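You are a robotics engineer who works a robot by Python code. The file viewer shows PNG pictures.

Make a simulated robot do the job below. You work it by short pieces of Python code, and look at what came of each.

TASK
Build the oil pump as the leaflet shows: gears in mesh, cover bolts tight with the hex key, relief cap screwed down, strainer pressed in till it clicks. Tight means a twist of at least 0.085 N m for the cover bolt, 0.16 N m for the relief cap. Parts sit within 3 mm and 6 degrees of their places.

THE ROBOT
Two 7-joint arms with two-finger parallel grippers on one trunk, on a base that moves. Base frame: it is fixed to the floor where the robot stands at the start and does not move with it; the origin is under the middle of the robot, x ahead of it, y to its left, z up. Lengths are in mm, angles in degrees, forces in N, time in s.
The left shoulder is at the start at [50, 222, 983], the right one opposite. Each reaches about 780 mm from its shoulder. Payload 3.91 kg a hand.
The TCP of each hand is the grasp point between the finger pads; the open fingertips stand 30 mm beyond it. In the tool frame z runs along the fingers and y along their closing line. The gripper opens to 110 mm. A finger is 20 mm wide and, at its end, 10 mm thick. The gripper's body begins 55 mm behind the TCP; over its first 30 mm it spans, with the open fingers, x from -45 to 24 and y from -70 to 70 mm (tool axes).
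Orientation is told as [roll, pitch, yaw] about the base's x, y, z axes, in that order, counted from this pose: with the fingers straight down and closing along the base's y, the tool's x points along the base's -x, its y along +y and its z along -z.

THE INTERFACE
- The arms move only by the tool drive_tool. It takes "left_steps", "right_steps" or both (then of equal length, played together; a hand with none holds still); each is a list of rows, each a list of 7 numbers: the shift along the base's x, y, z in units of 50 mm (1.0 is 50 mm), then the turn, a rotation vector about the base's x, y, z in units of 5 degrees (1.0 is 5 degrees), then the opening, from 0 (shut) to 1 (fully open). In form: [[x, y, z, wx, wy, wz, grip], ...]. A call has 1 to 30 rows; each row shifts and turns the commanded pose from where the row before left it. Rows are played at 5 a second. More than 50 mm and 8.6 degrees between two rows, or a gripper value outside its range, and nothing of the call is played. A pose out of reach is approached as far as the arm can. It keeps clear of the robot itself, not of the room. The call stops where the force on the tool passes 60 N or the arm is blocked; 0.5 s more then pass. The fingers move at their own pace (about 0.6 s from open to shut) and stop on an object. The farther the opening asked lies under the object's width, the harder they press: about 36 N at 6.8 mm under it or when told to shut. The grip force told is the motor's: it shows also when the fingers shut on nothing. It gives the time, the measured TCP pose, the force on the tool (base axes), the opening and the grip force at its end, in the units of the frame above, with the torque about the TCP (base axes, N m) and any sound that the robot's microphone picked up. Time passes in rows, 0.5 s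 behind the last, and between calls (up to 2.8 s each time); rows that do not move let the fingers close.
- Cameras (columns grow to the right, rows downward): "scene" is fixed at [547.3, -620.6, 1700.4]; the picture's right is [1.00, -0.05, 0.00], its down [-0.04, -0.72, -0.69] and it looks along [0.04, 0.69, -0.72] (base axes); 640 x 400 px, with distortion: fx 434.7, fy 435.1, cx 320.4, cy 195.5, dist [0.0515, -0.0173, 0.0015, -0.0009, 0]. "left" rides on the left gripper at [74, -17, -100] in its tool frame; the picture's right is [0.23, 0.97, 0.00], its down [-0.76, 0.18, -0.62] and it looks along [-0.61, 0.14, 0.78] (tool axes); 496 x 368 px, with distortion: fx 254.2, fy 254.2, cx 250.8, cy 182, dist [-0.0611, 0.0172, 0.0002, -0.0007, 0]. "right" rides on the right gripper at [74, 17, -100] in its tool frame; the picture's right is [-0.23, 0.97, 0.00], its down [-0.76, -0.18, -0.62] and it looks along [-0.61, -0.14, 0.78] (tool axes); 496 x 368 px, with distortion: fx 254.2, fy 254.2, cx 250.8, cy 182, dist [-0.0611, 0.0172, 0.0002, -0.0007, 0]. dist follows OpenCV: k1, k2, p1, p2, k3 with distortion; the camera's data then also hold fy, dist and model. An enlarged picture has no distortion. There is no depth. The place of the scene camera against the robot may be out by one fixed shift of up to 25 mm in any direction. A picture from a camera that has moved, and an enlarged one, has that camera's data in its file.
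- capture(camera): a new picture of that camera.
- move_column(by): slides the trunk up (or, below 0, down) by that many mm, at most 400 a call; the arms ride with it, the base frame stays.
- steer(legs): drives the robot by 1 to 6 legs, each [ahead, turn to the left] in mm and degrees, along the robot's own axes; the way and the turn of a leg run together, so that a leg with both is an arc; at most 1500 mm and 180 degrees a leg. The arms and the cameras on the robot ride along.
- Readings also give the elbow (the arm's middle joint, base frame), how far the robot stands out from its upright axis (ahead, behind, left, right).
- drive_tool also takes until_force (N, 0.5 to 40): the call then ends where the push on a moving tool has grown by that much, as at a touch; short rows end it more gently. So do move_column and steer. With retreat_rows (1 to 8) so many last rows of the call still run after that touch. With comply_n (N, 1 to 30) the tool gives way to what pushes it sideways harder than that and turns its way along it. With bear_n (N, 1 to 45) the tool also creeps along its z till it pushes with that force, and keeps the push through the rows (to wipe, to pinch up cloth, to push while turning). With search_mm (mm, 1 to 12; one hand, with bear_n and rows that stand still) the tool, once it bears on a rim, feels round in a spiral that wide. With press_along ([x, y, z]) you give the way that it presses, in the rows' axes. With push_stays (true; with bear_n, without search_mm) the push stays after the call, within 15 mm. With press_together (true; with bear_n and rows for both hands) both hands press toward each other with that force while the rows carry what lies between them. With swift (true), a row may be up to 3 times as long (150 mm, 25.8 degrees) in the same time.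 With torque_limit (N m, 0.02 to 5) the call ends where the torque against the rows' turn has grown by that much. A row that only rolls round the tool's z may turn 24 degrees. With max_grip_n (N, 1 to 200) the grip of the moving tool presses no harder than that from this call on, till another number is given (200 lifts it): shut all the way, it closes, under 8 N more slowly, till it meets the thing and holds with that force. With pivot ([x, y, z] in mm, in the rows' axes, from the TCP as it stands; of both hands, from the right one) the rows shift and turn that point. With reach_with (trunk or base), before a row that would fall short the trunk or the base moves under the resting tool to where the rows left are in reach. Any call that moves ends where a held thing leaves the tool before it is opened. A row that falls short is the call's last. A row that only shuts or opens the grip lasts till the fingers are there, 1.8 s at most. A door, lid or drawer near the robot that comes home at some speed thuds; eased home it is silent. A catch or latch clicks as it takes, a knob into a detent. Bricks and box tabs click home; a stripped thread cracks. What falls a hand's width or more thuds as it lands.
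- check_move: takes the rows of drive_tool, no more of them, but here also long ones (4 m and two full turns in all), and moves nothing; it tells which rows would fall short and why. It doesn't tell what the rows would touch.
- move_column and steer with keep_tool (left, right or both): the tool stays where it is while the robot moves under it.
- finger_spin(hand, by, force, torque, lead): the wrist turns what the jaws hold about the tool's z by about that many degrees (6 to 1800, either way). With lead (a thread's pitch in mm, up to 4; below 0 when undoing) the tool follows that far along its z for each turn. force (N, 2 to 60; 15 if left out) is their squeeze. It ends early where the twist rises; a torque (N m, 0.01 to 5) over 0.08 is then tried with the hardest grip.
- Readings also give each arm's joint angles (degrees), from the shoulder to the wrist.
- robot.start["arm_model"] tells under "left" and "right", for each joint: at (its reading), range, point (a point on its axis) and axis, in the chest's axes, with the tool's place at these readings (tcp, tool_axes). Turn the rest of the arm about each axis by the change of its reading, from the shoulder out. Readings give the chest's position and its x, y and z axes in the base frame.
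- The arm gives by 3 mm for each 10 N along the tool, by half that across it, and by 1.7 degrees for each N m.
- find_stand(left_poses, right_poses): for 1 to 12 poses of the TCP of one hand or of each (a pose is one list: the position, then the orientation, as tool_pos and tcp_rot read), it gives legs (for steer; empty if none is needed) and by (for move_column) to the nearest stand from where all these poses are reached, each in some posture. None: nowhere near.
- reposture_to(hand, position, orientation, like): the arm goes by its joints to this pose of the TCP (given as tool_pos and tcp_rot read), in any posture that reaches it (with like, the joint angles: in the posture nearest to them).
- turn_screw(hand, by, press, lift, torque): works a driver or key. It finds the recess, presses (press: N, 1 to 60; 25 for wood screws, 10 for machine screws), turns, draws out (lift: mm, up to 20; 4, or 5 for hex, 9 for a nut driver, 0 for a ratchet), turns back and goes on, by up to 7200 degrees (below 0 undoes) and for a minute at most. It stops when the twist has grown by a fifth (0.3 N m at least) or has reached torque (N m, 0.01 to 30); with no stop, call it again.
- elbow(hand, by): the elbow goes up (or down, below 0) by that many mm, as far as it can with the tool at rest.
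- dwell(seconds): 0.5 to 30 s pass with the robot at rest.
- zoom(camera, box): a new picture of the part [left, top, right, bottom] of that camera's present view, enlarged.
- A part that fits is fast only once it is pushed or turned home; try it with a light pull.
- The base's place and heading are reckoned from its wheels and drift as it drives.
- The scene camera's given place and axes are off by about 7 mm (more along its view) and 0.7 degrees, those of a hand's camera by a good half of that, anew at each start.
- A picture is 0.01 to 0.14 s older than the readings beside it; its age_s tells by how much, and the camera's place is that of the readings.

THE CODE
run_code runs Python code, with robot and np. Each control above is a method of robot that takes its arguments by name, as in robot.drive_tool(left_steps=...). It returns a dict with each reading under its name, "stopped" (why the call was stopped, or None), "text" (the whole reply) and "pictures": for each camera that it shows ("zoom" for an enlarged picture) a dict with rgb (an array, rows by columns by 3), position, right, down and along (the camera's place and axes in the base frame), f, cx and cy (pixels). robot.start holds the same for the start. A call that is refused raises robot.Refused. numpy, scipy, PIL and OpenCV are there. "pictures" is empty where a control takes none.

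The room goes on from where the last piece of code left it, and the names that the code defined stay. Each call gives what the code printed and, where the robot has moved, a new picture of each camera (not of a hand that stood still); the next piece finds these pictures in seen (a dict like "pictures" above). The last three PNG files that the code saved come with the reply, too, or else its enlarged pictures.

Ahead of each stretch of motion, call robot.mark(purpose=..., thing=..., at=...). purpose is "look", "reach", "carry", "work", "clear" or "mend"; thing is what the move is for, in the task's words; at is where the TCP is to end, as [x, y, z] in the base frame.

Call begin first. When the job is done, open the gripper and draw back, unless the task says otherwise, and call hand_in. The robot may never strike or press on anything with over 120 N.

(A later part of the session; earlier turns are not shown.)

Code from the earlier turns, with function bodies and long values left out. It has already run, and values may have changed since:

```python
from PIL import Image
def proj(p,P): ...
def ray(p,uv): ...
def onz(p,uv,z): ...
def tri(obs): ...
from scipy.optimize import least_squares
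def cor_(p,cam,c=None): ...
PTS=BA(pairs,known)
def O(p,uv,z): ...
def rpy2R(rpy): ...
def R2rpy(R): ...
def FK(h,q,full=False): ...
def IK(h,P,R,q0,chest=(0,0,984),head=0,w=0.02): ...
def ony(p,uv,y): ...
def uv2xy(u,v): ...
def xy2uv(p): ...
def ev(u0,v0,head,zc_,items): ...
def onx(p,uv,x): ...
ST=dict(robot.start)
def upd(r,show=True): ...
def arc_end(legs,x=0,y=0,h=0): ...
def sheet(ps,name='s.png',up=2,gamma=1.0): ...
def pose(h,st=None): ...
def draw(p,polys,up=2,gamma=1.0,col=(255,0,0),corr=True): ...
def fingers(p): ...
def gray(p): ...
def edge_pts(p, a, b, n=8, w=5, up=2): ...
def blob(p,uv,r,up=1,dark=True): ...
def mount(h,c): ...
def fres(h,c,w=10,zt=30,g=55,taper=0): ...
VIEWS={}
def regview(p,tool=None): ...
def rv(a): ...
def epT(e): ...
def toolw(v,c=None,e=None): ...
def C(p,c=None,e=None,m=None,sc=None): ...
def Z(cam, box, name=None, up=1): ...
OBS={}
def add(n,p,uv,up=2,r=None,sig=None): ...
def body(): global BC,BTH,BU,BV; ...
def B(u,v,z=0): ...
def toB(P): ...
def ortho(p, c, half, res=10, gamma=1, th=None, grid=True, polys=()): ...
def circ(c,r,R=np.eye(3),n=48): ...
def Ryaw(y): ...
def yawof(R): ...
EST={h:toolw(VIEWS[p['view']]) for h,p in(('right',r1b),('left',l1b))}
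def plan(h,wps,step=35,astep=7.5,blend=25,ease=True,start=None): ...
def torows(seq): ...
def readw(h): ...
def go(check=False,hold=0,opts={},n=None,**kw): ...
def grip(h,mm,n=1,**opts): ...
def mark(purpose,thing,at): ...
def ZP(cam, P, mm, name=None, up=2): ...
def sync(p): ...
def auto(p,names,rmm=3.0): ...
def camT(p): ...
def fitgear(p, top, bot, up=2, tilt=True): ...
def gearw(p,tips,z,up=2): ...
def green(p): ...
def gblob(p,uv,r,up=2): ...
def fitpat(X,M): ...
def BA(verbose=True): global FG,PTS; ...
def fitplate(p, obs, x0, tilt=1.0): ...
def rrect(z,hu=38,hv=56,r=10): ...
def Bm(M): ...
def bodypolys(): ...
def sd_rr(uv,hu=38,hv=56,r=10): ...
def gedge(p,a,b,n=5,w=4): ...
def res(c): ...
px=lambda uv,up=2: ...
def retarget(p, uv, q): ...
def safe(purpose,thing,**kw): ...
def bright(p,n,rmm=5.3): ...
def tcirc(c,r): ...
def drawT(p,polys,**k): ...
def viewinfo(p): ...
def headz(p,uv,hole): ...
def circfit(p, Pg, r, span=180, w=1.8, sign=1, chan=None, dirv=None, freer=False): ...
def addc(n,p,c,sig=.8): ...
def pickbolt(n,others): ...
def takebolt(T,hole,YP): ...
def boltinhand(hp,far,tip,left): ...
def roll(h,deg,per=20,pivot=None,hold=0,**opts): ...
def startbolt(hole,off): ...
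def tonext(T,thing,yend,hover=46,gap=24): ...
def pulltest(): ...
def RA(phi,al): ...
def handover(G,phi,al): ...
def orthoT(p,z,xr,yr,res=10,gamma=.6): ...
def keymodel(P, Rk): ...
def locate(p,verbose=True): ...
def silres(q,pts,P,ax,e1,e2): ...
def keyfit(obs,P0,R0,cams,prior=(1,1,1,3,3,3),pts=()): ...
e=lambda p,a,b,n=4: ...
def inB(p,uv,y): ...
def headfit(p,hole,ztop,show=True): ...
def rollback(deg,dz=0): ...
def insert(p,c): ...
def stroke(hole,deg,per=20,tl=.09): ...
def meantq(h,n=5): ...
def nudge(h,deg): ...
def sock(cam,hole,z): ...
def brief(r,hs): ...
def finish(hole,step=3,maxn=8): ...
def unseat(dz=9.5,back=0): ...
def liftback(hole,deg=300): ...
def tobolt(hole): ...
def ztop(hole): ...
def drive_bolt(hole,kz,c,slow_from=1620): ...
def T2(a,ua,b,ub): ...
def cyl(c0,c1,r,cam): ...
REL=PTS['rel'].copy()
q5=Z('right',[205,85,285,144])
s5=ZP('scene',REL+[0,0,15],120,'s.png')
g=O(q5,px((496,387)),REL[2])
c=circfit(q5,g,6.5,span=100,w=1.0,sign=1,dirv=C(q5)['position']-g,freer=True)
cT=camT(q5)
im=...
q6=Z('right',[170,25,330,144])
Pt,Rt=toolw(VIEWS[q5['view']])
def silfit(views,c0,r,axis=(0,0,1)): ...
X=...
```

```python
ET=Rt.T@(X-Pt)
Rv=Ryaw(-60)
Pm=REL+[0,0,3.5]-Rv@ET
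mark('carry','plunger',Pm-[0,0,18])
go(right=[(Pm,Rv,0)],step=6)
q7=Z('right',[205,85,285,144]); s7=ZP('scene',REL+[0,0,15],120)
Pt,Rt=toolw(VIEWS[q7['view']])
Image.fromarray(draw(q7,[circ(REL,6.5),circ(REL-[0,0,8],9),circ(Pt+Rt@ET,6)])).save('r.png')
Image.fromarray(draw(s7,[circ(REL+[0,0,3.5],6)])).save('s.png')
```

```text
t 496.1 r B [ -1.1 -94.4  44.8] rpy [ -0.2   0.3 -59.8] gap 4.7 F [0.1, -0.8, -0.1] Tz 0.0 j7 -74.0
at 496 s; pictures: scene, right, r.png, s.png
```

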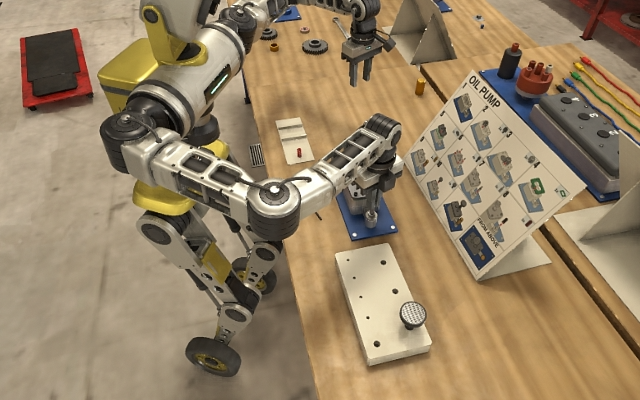

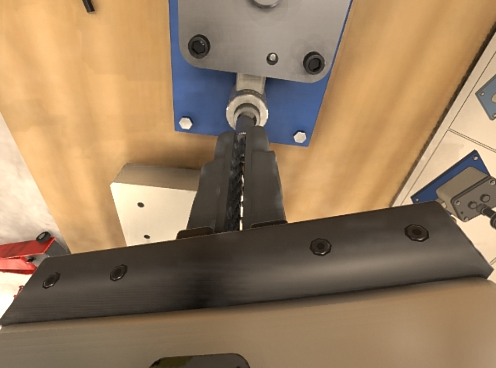

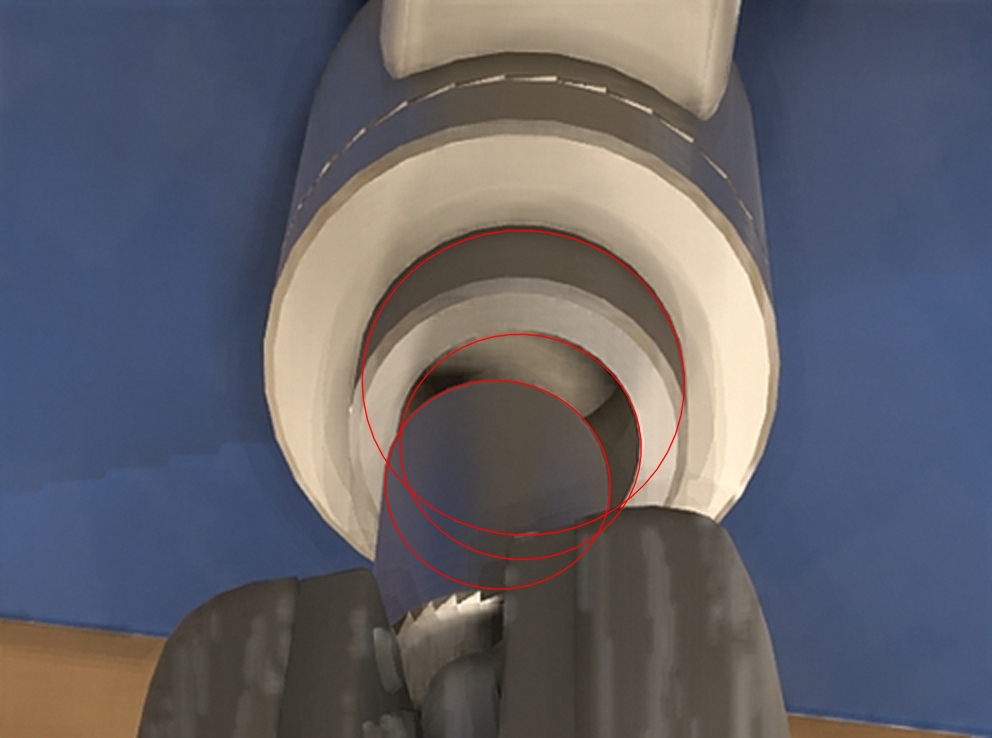

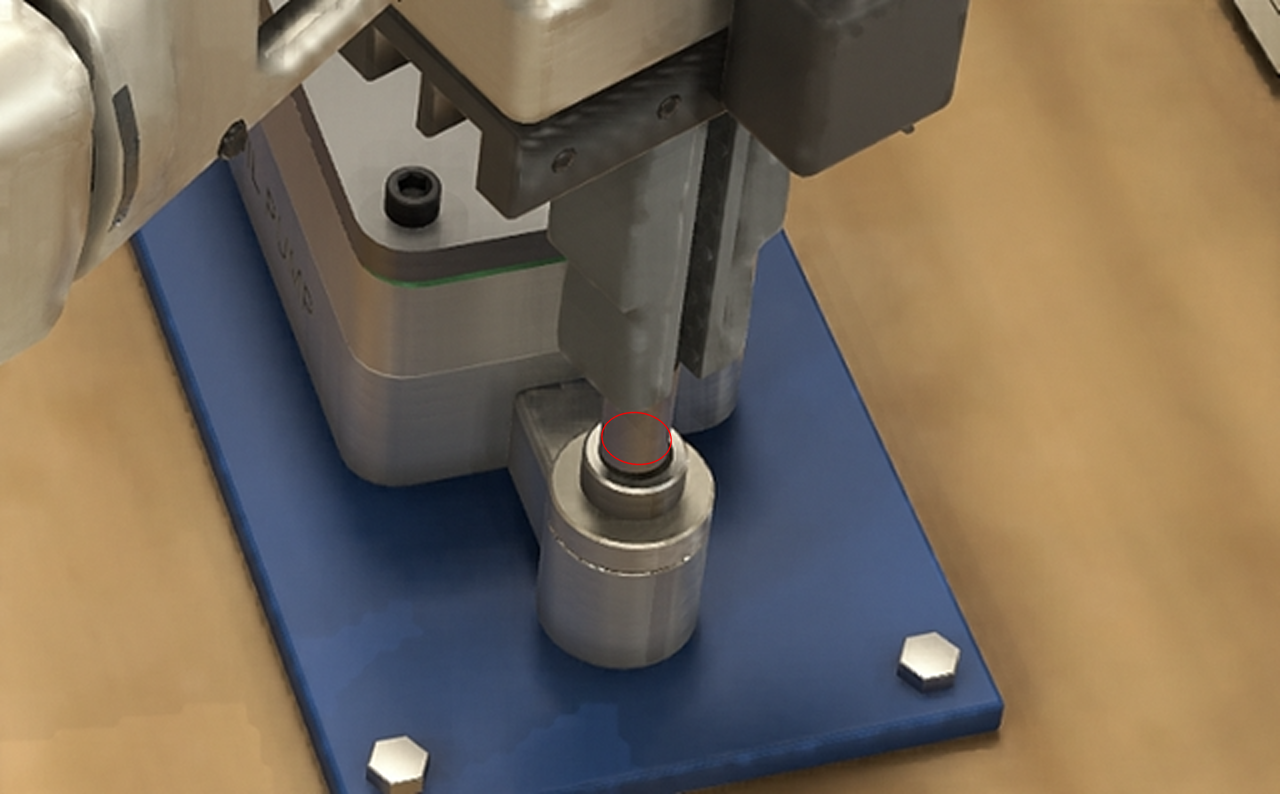

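```python
c=circfit(q7,REL,6.55,span=75,w=0.8,sign=1,dirv=C(q7)['position']-REL)
Pt,Rt=toolw(VIEWS[q7['view']]); d=(Pt+Rt@ET)-c; print('end vs bore',d)
X2=silfit([(q7,[(496,380),(440,393),(552,393),(398,436),(594,436)]),(s7,[(638,468),(616,462),(660,462),(603,446),(671,444)])],Pt+Rt@ET,6); print(X2-REL)
P,R=EST['right']
dd=np.array([-d[0],-d[1],0])
if np.linalg.norm(dd)<2.2:
    r=go(right=[(P+dd+[0,0,-.7],R,0),(P+dd+[0,0,-21],R,0)],step=1.6,ease=False,blend=0.5,opts=dict(until_force=3))
    q8=Z('right',[205,85,285,144],'r.png',2); s8=ZP('scene',REL+[0,0,15],120,'s.png')
```

```text
circfit [ -0.31 -91.74 -12.29] shift [-0.19  0.16  0.  ] r 6.55 mad 0.014
end vs bore [-0.68 -1.29  2.9 ]
sil res [ 0.4  0.8  0.4  0.1 -1.4  0.1 -0.9  1.3 -2.3  2.2]
[-0.87 -0.86  3.54]
t 499.1 r B [  0.3 -93.   28.6] rpy [ -0.2   0.3 -59.8] gap 4.7 F [0.3, -0.2, 0.4] Tz 0.0 j7 -74.3 stopped in row 13 (right hand): the force on the tool changed by as much as 
  est reset right
at 499 s; pictures: scene, right, r.png, s.png
```

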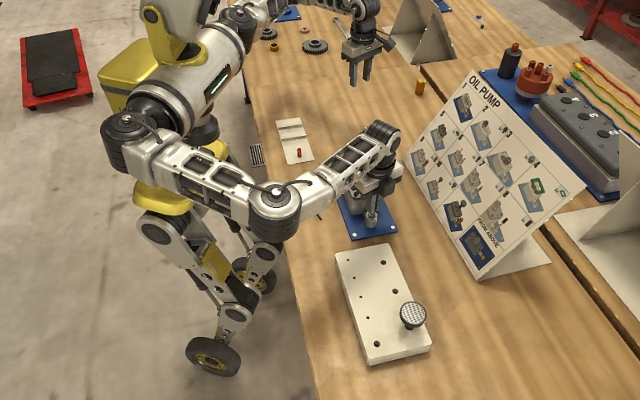

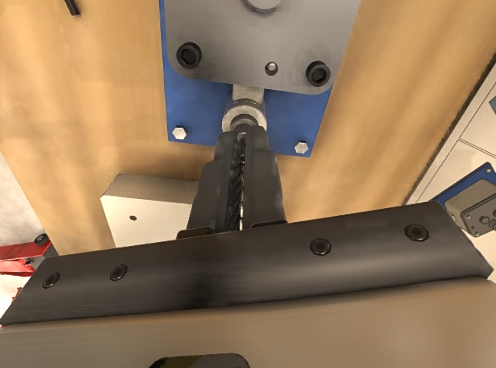

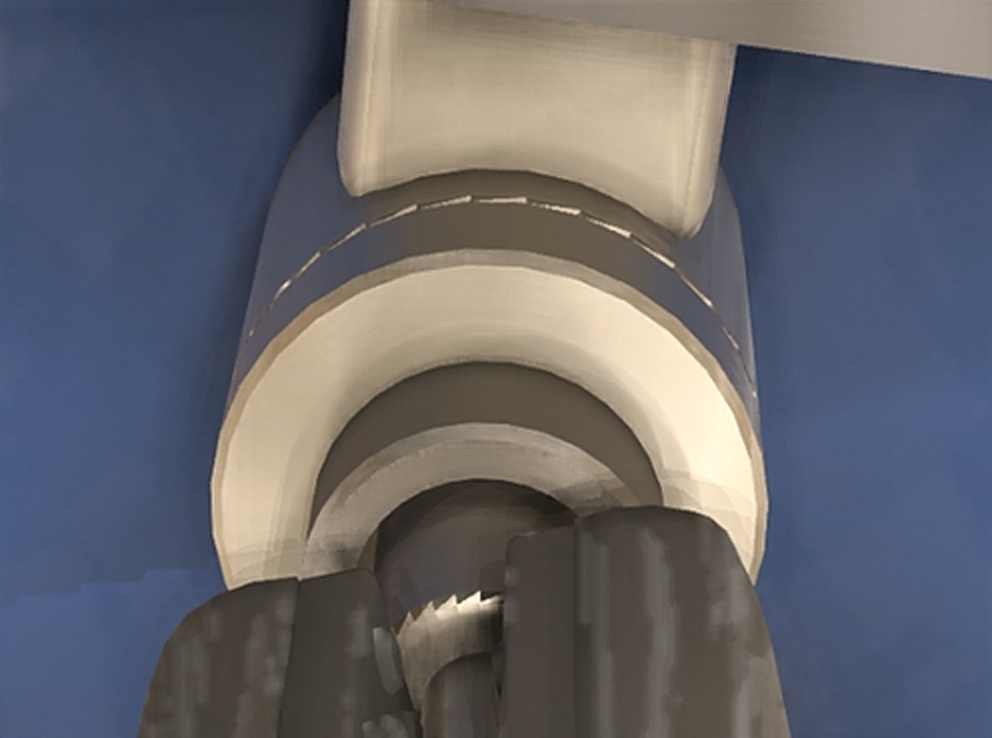

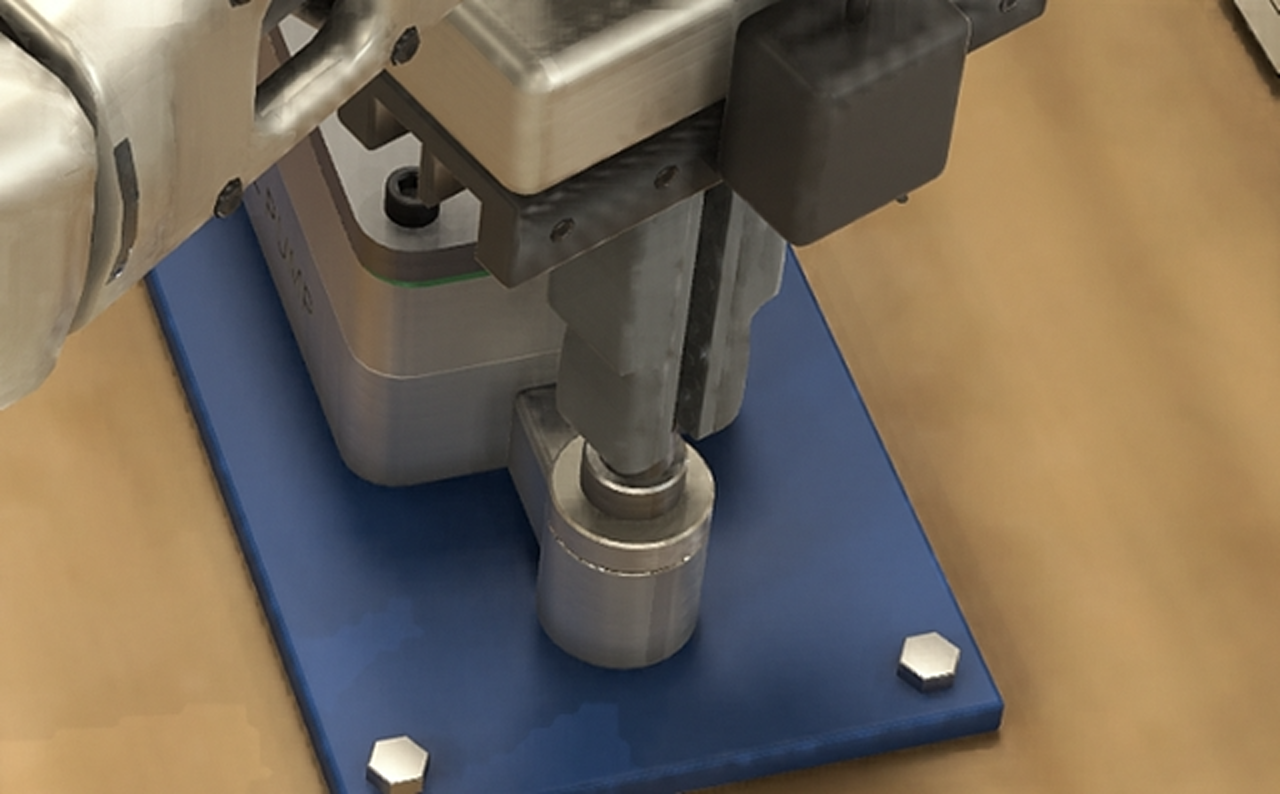

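```python
P,R=EST['right']
mark('clear','plunger',P+[0,0,45])
grip('right',18)
go(right=[(P+[0,0,45],R,22)],step=20)
q9=Z('right',[205,75,285,134],'r.png',2); s9=ZP('scene',REL+[0,0,15],120,'s.png')
S=PTS['spr']
go(right=[(B(-50,-20,90),-60,24),(S+[0,0,85],-55,24),(S+[0,0,52],-55,24)],check=True)
```

```text
t 499.7 r B [  0.3 -93.   28.5] rpy [ -0.2   0.3 -59.8] gap 17.8 F [-0.1, 0.1, 0.6] Tz -0.03 j7 -74.3  
t 501.1 r B [  1.2 -93.3  74. ] rpy [ -0.1   0.2 -59.8] gap 21.9 F [0.0, 0.2, 0.3] Tz -0.01 j7 -73.7  
12 rows: every row is in reach
at 501 s; pictures: scene, right, r.png, s.png
```

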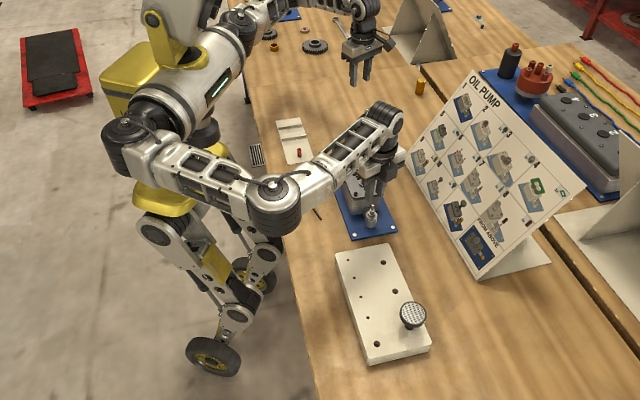

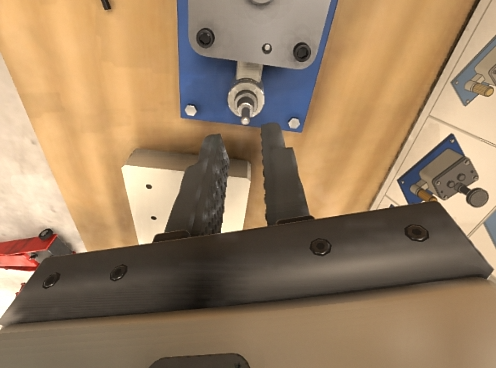

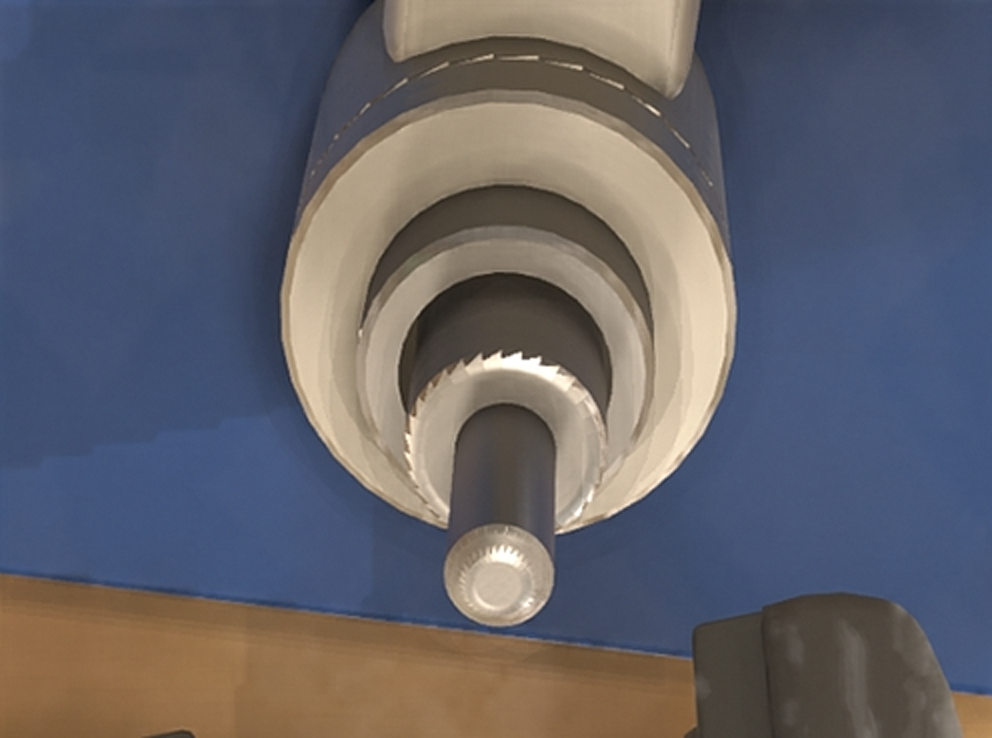

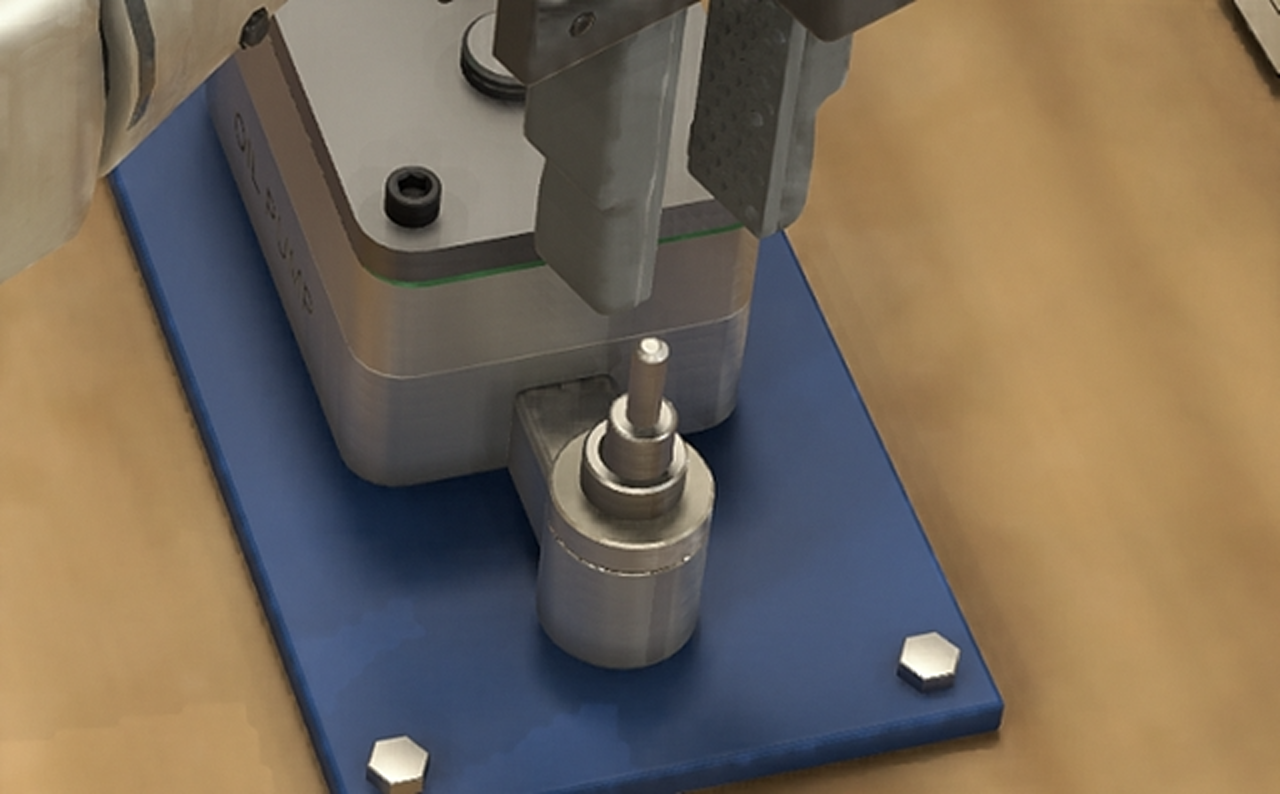

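```python
c=circfit(q9,REL,6.55,span=70,w=0.9,sign=1,dirv=C(q9)['position']-REL)
OBS['rel'].append((q9,proj(C(q9),c)[0],0.3))
q10=Z('right',[170,25,330,144])
for n in ('pbA','pbD'):
    uv=(proj(C(q10),PTS[n])[0]+.5)*2-.5; add(n,q10,uv,r=22); print(n,uv,(OBS[n][-1][1]+.5)*2-.5)
Image.fromarray(draw(q10,[O(q10,OBS[n][-1][1],862)[None] for n in('pbA','pbD')])).save('r0.png')
locate(q9)
STEM=T2(q9,(500,585),s9,(651,347)); PLB=T2(q9,(507,455),s9,(643,414)); print(STEM-REL,PLB-REL)
s_sp=ZP('scene',S-[0,0,12],140,'s.png')
safe('reach','spring',right=[(B(-50,-20,90),-60,24),(S+[0,0,85],-55,24),(S+[0,0,52],-55,24)])
q11=ZP('right',S-[0,0,10],60)
Image.fromarray(draw(q11,[circ(S,6)])).save('r.png')
```

```text
circfit [  0.24 -91.9  -12.29] shift [0.38 0.1  0.  ] r 6.55 mad 0.015
pbA [136.18 535.26] [136.69 534.4 ]
pbD [758.65 614.49] [760.15 613.43]
located B [  0.31 -93.16  73.75] rpy [ -0.04  -0.03 -59.8 ] vs est [ 0.04 -0.12  0.13] c [-0.46 -0.15 -0.25 -0.04 -0.1   0.04] res 1.3084593745164497
[712.4  39.3 927.8] [0. 0.]
[712.5  39.3 910.4] [0. 0.]
[ 0.48 -0.58 27.66] [ 0.54 -0.5  10.29]
t 503.9 r B [-120.4  200.7   22.8] rpy [ -0.3   0.2 -55.3] gap 23.3 F [-1.6, 0.2, 0.3] Tz 0.01 j7 -32.0
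at 504 s; pictures: scene, right, r0.png, s.png, r.png
```

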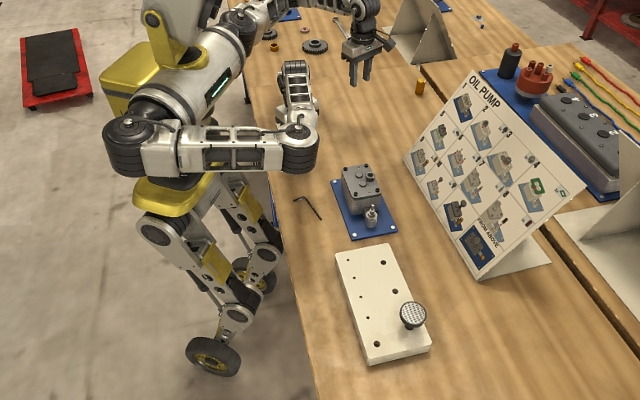

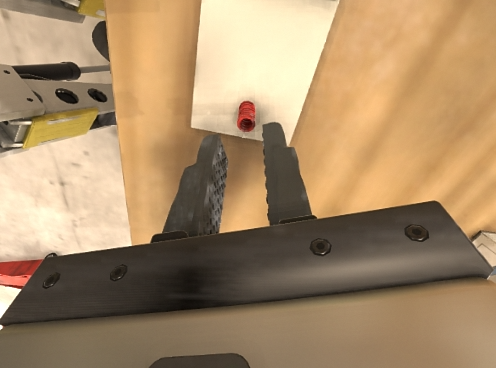

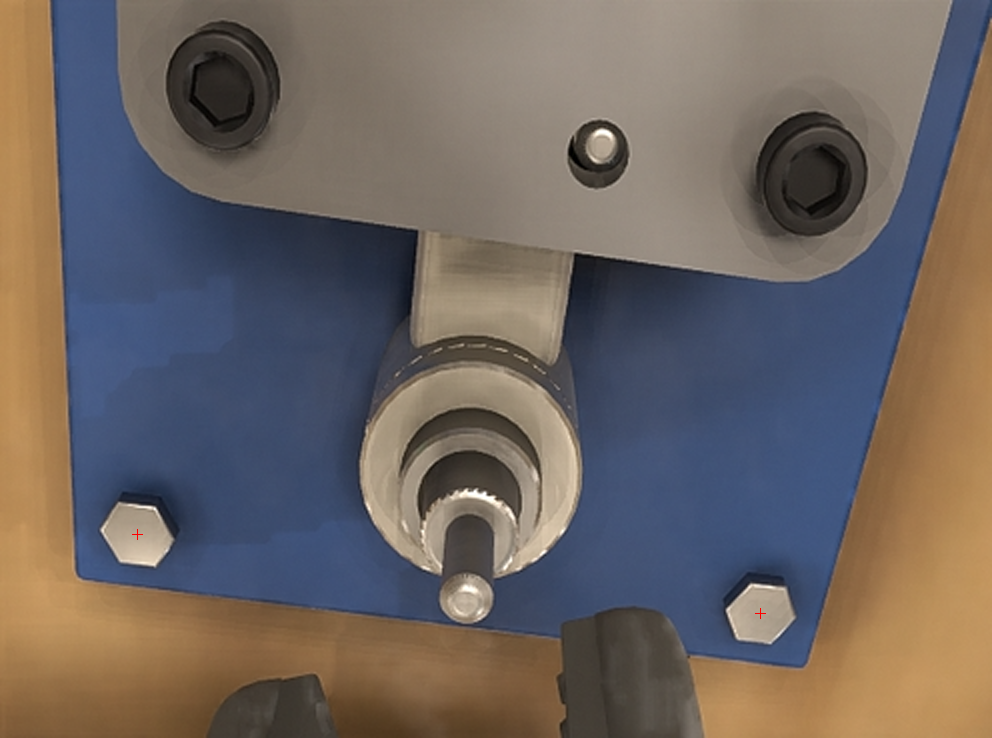

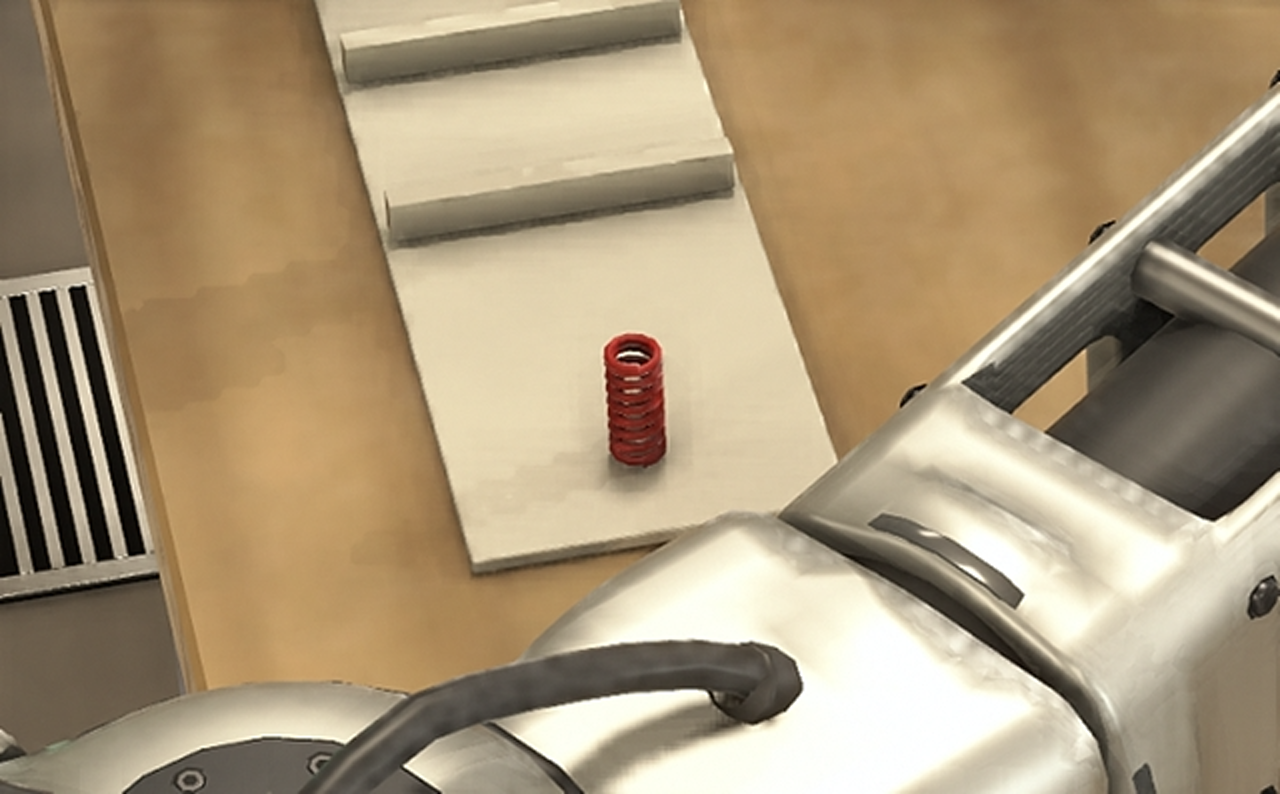

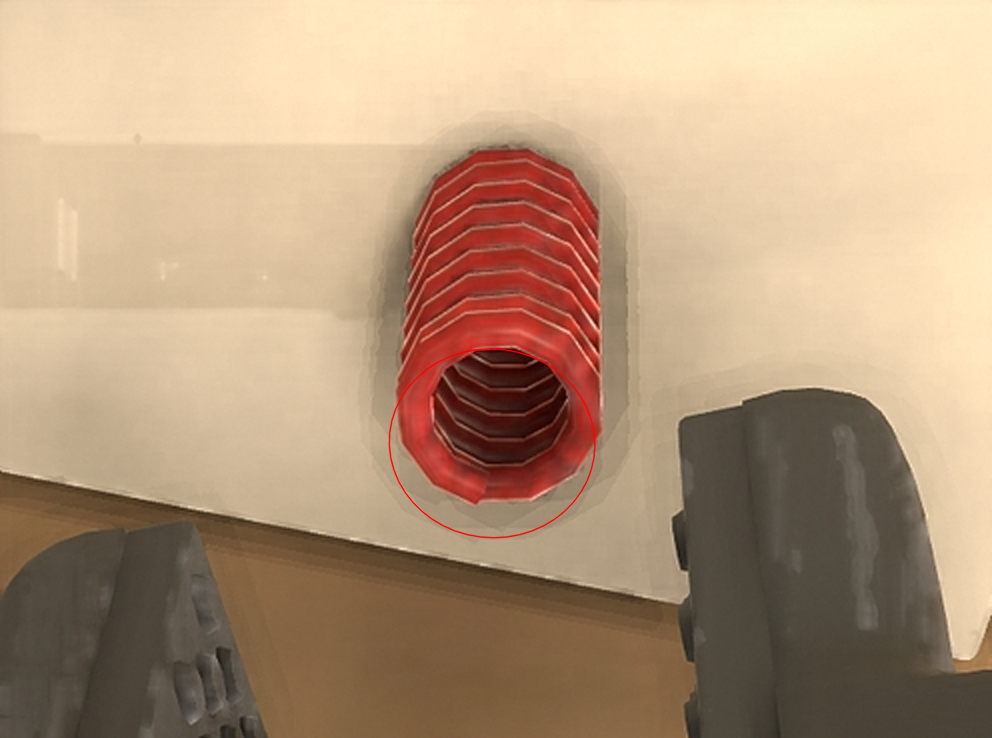

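```python
S0=T2(q11,(501,408),s_sp,(633,352)); S1=T2(q11,(505,232),s_sp,(637,447))
print(toolw(VIEWS[q11['view']])[0],EST['right'][0])
Sx=O(q11,px((501,408)),S0[2]); print(Sx, O(q11,px((505,232)),S1[2]))
Image.fromarray(draw(q11,cyl(Sx,Sx-[0,0,S0[2]-S1[2]],6,C(q11)['position'])+[circ(Sx,4.1)])).save('r.png')
```

```text
[543.  307.1 881.1] [0.1 0.1]
[542.8 307.1 855.1] [0. 0.]
[543.07 305.61 934.93] [543.21 305.43 934.53]
[543.08 307.15 881.07] [542.82 307.14 855.14]
at 504 s; pictures: r.png
```

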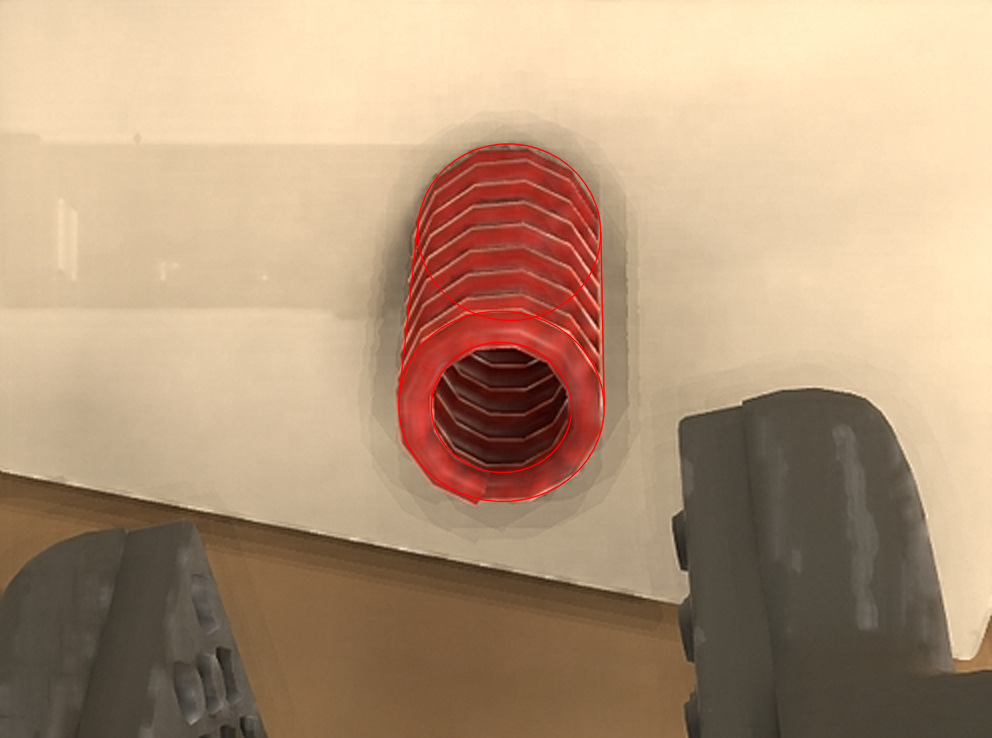

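```python
sync(q11)
Pg=np.array([543.0,307.15,898.0])
safe('reach','spring',right=[(Pg+[0,0,22],-55,22),(Pg,-55,20)],step=12)
q12=Z('right',[205,105,285,164]); cT=camT(q12)
Image.fromarray(drawT(q12,cyl([0,0,17],[0,0,43],6,cT['position']))).save('r.png')
print(toolw(VIEWS[q12['view']])[0])
```

```text
t 505.5 r B [-119.7  200.4  -15.8] rpy [  0.   -0.1 -54.9] gap 19.9 F [-0.3, 0.1, 0.0] Tz -0.01 j7 -32.8  
[543.56 306.53 897.42]
at 506 s; pictures: scene, right, r.png
```

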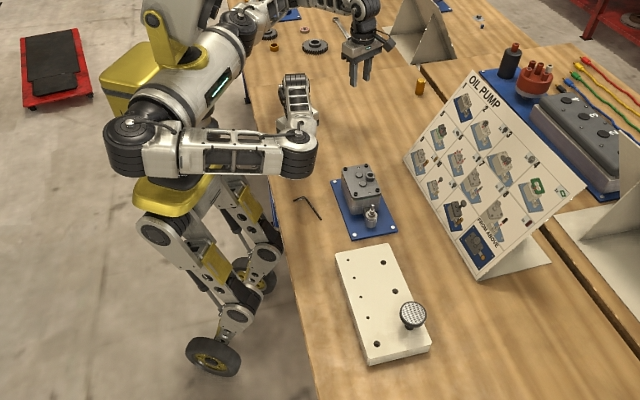

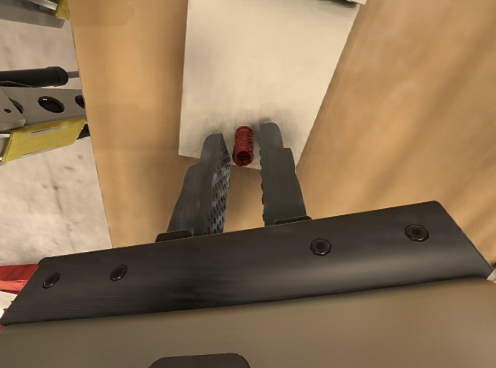

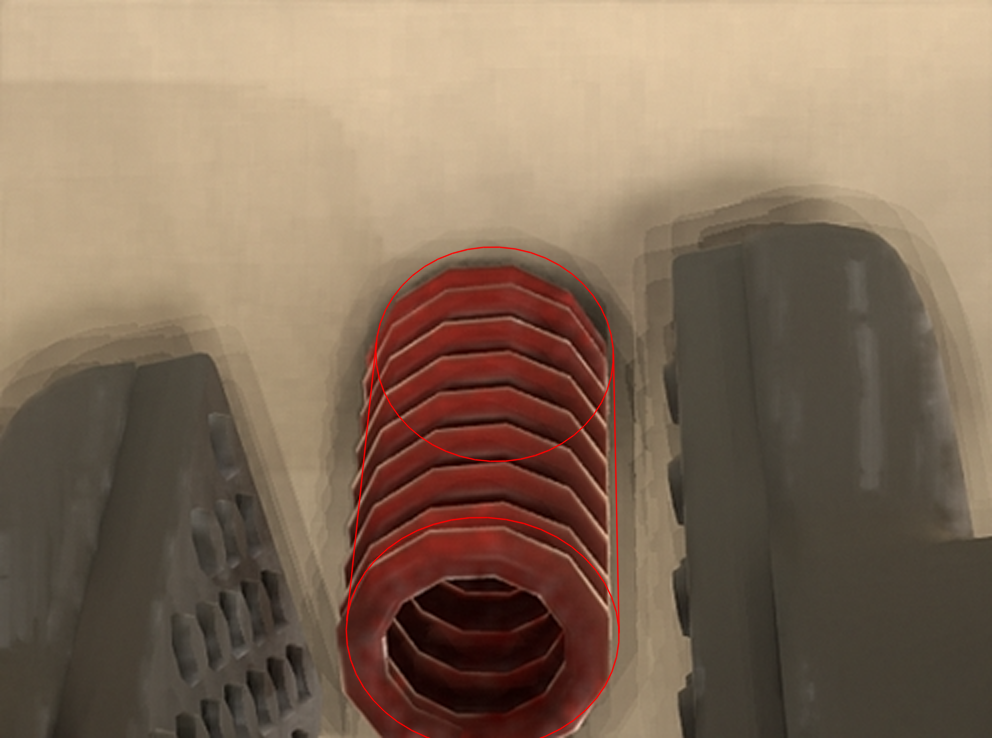

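```python
grip('right',0,max_grip_n=12)
print(ST['right_grasp_force'])
P,R=EST['right']
if 9<ST['right_finger_gap']<13:
    safe('carry','spring',right=[(P+[0,0,45],-55,0),(B(-75,20,78),-58,0),(STEM+[-8,4,64],-60,0),(STEM+[0,0,53],-60,0)])
    q13=Z('right',[205,85,285,144]); q14=Z('right',[170,25,330,144]); s13=ZP('scene',REL+[0,0,30],120)
    Pt,Rt=toolw(VIEWS[q13['view']])
    Image.fromarray(draw(q13,[circ(REL,6.55),STEM[None]]+cyl(Pt+Rt@[0,0,17],Pt+Rt@[0,0,42],6,C(q13)['position']))).save('r.png')
    Image.fromarray(draw(s13,[STEM[None],circ(Pt+Rt@[0,0,42],6)])).save('s.png')
```

```text
t 506.5 r B [-119.7  200.5  -15.8] rpy [  0.   -0.1 -54.9] gap 11.2 F [0.3, 0.0, 0.5] Tz 0.01 j7 -32.8  
15.2
t 509.3 r B [  0.7 -93.6  67.8] rpy [  0.1   0.  -60. ] gap 11.1 F [-0.4, 0.5, 0.8] Tz 0.01 j7 -73.5
at 509 s; pictures: scene, right, r.png, s.png
```

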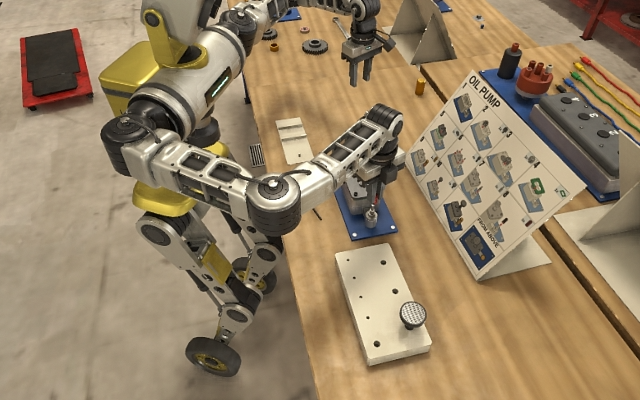

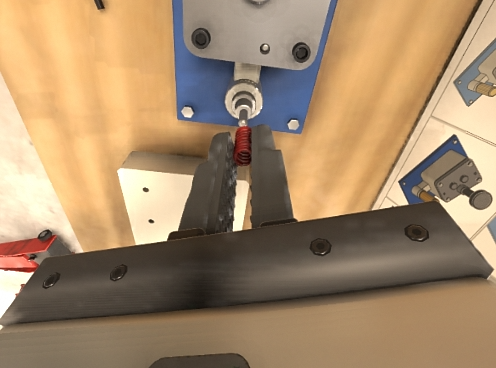

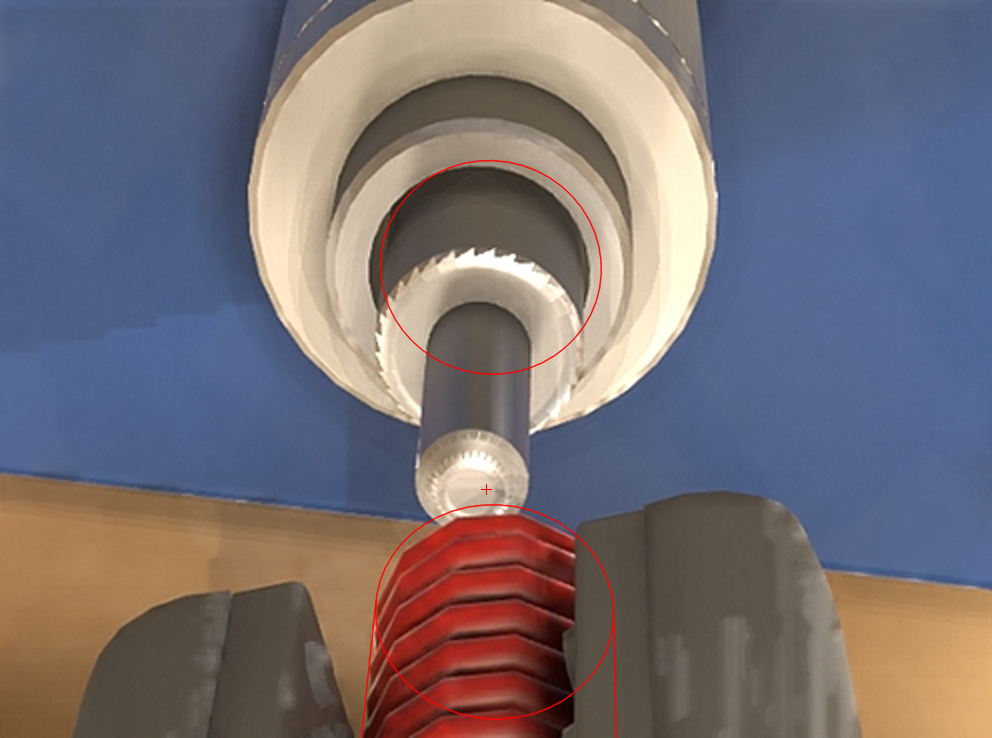

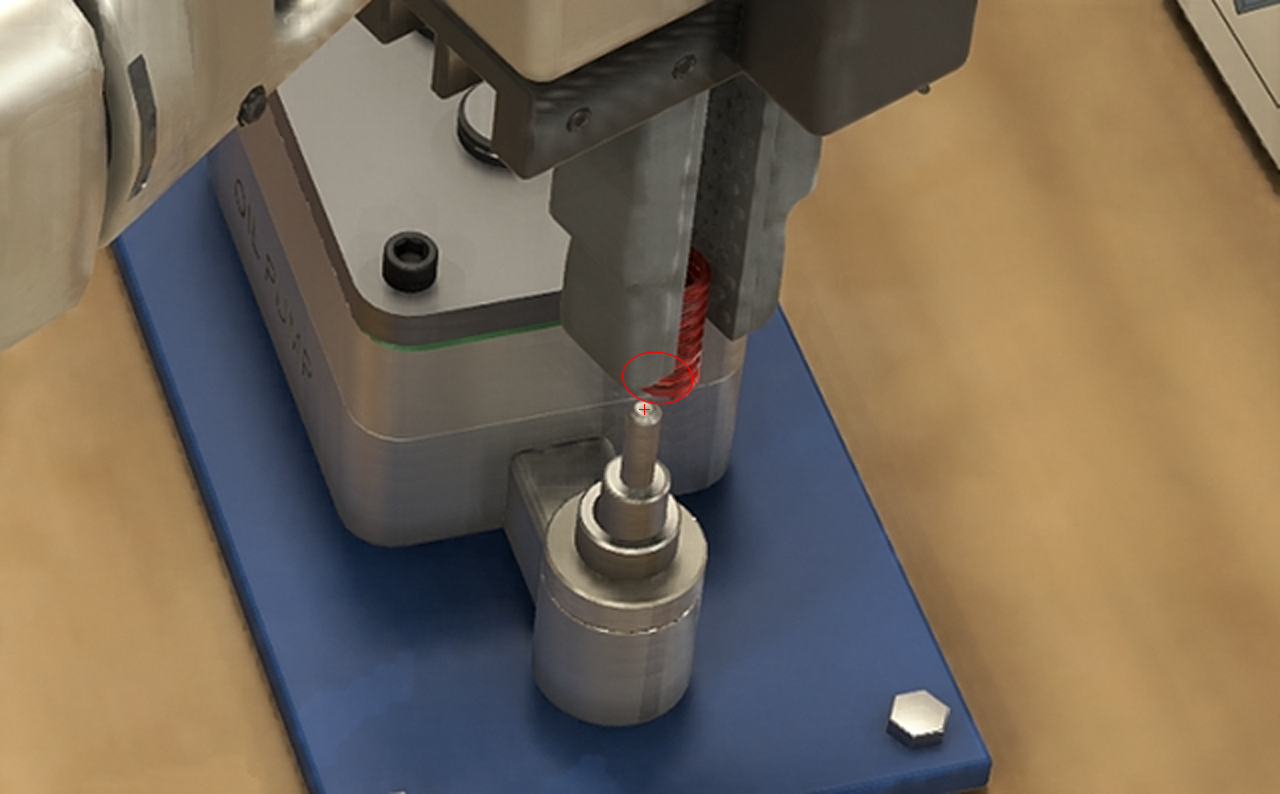

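```python
c=circfit(q13,O(q13,px((481,274)),REL[2]),6.55,span=70,w=0.9,sign=1,dirv=C(q13)['position']-REL)
OBS['rel'].append((q13,proj(C(q13),c)[0],0.3))
for n in ('pbA','pbD'):
    uv=(proj(C(q14),PTS[n])[0]+.5)*2-.5; add(n,q14,uv,r=22); print(n,uv,(OBS[n][-1][1]+.5)*2-.5)
locate(q13)
Pt,Rt=toolw(VIEWS[q13['view']])
print('stem',O(q13,px((473,495)),STEM[2])-STEM)
q15=Z('right',[205,110,285,169])
SB=np.array([-0.3,0,42.])
print('spring end vs stem',Pt+Rt@SB-STEM)
Image.fromarray(drawT(q15,cyl([-.3,0,16.5],SB,6,cT['position'])+[circ([-.3,0,16.5],4)])).save('r.png')
Image.fromarray(draw(s13,[STEM[None]]+cyl(Pt+Rt@[-.3,0,16.5],Pt+Rt@SB,6,C(s13)['position']))).save('s.png')
```

```text
circfit [ -0.8  -92.35 -12.29] shift [-0.11 -0.08  0.  ] r 6.55 mad 0.015
pbA [123.81 543.54] [120.34 545.54]
pbD [763.35 620.53] [757.93 620.87]
located B [  1.56 -93.62  67.94] rpy [  0.05  -0.3  -60.16] vs est [ 1.51 -0.79 -0.43] c [ 0.45  0.76  0.52 -0.03 -0.04 -0.04] res 1.1900676682432731
stem [ 0.01 -0.05  0.  ]
spring end vs stem [ 1.8  -1.22 10.57]
at 509 s; pictures: r.png, s.png
```

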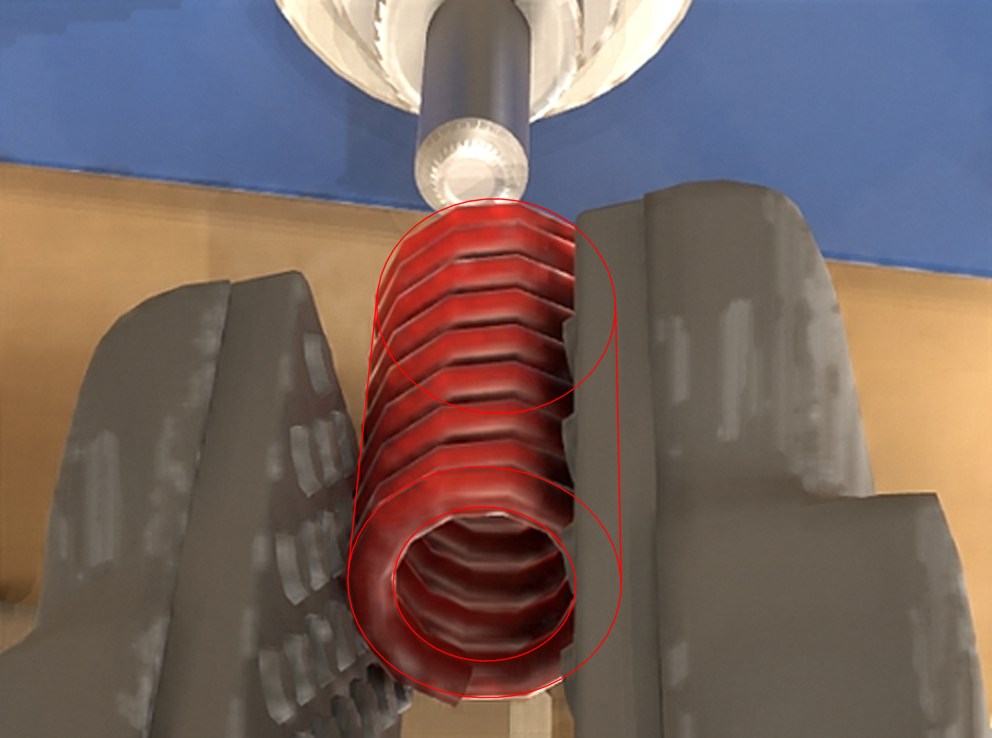

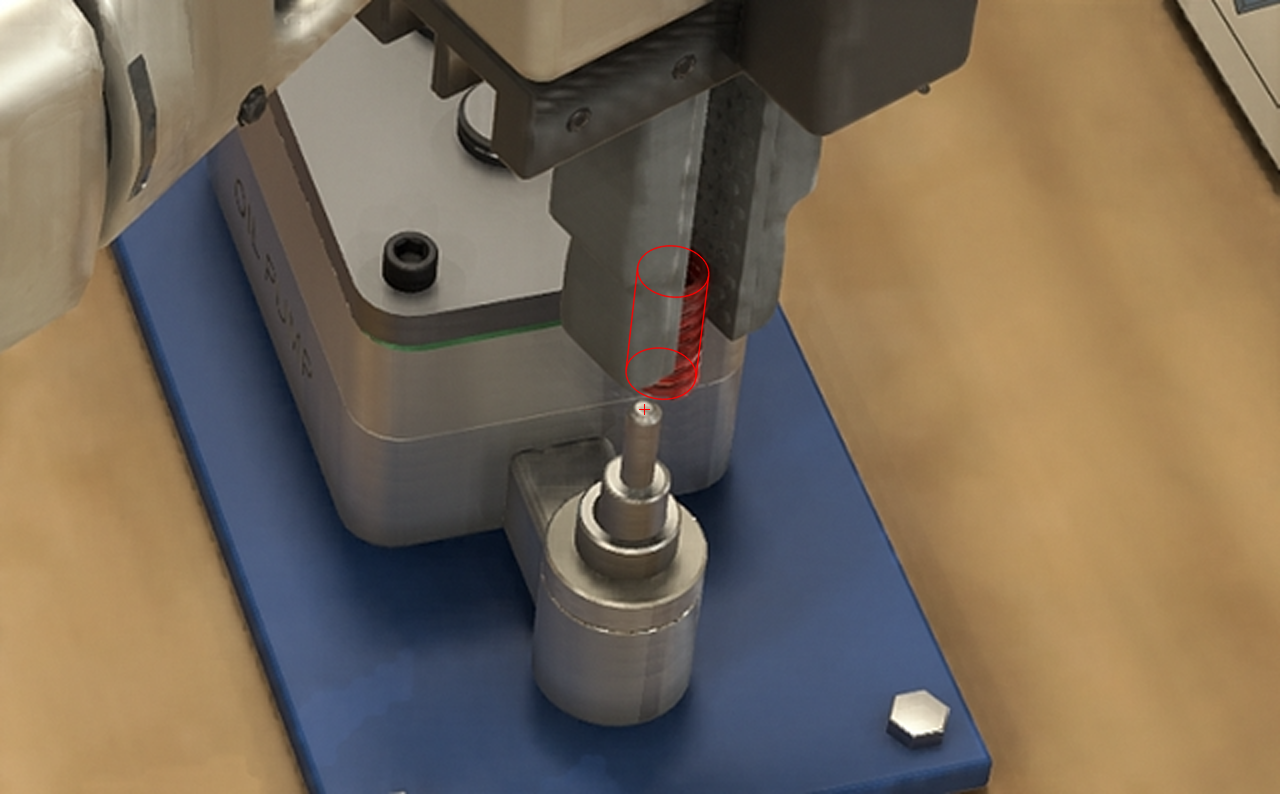

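```python
P,R=EST['right']
Pm=P+np.array([-1.8,1.22,-8.5])
mark('carry','spring',Pm-[0,0,19])
go(right=[(Pm,R,0)],step=4)
q16=Z('right',[205,85,285,144]); s16=ZP('scene',REL+[0,0,30],120)
c=circfit(q16,REL,6.55,span=70,w=1.3,sign=1,dirv=C(q16)['position']-REL)
Pt,Rt=toolw(VIEWS[q16['view']])
d=Pt+Rt@SB-(STEM+c-REL); print('spring end vs stem',d)
Image.fromarray(draw(q16,[circ(c,6.55)])).save('r.png')
Image.fromarray(draw(s16,cyl(STEM+[0,0,27.5],STEM+[0,0,2],6,C(s16)['position']))).save('s.png')
```

```text
t 510.3 r B [ -1.2 -91.1  59.3] rpy [  0.1  -0.1 -60. ] gap 11.1 F [-0.2, -0.4, -0.5] Tz -0.02 j7 -72.7  
circfit [  0.07 -91.94 -12.29] shift [0.22 0.03 0.  ] r 6.55 mad 0.017
spring end vs stem [-1.4   0.63  1.95]
at 510 s; pictures: scene, right, r.png, s.png
```

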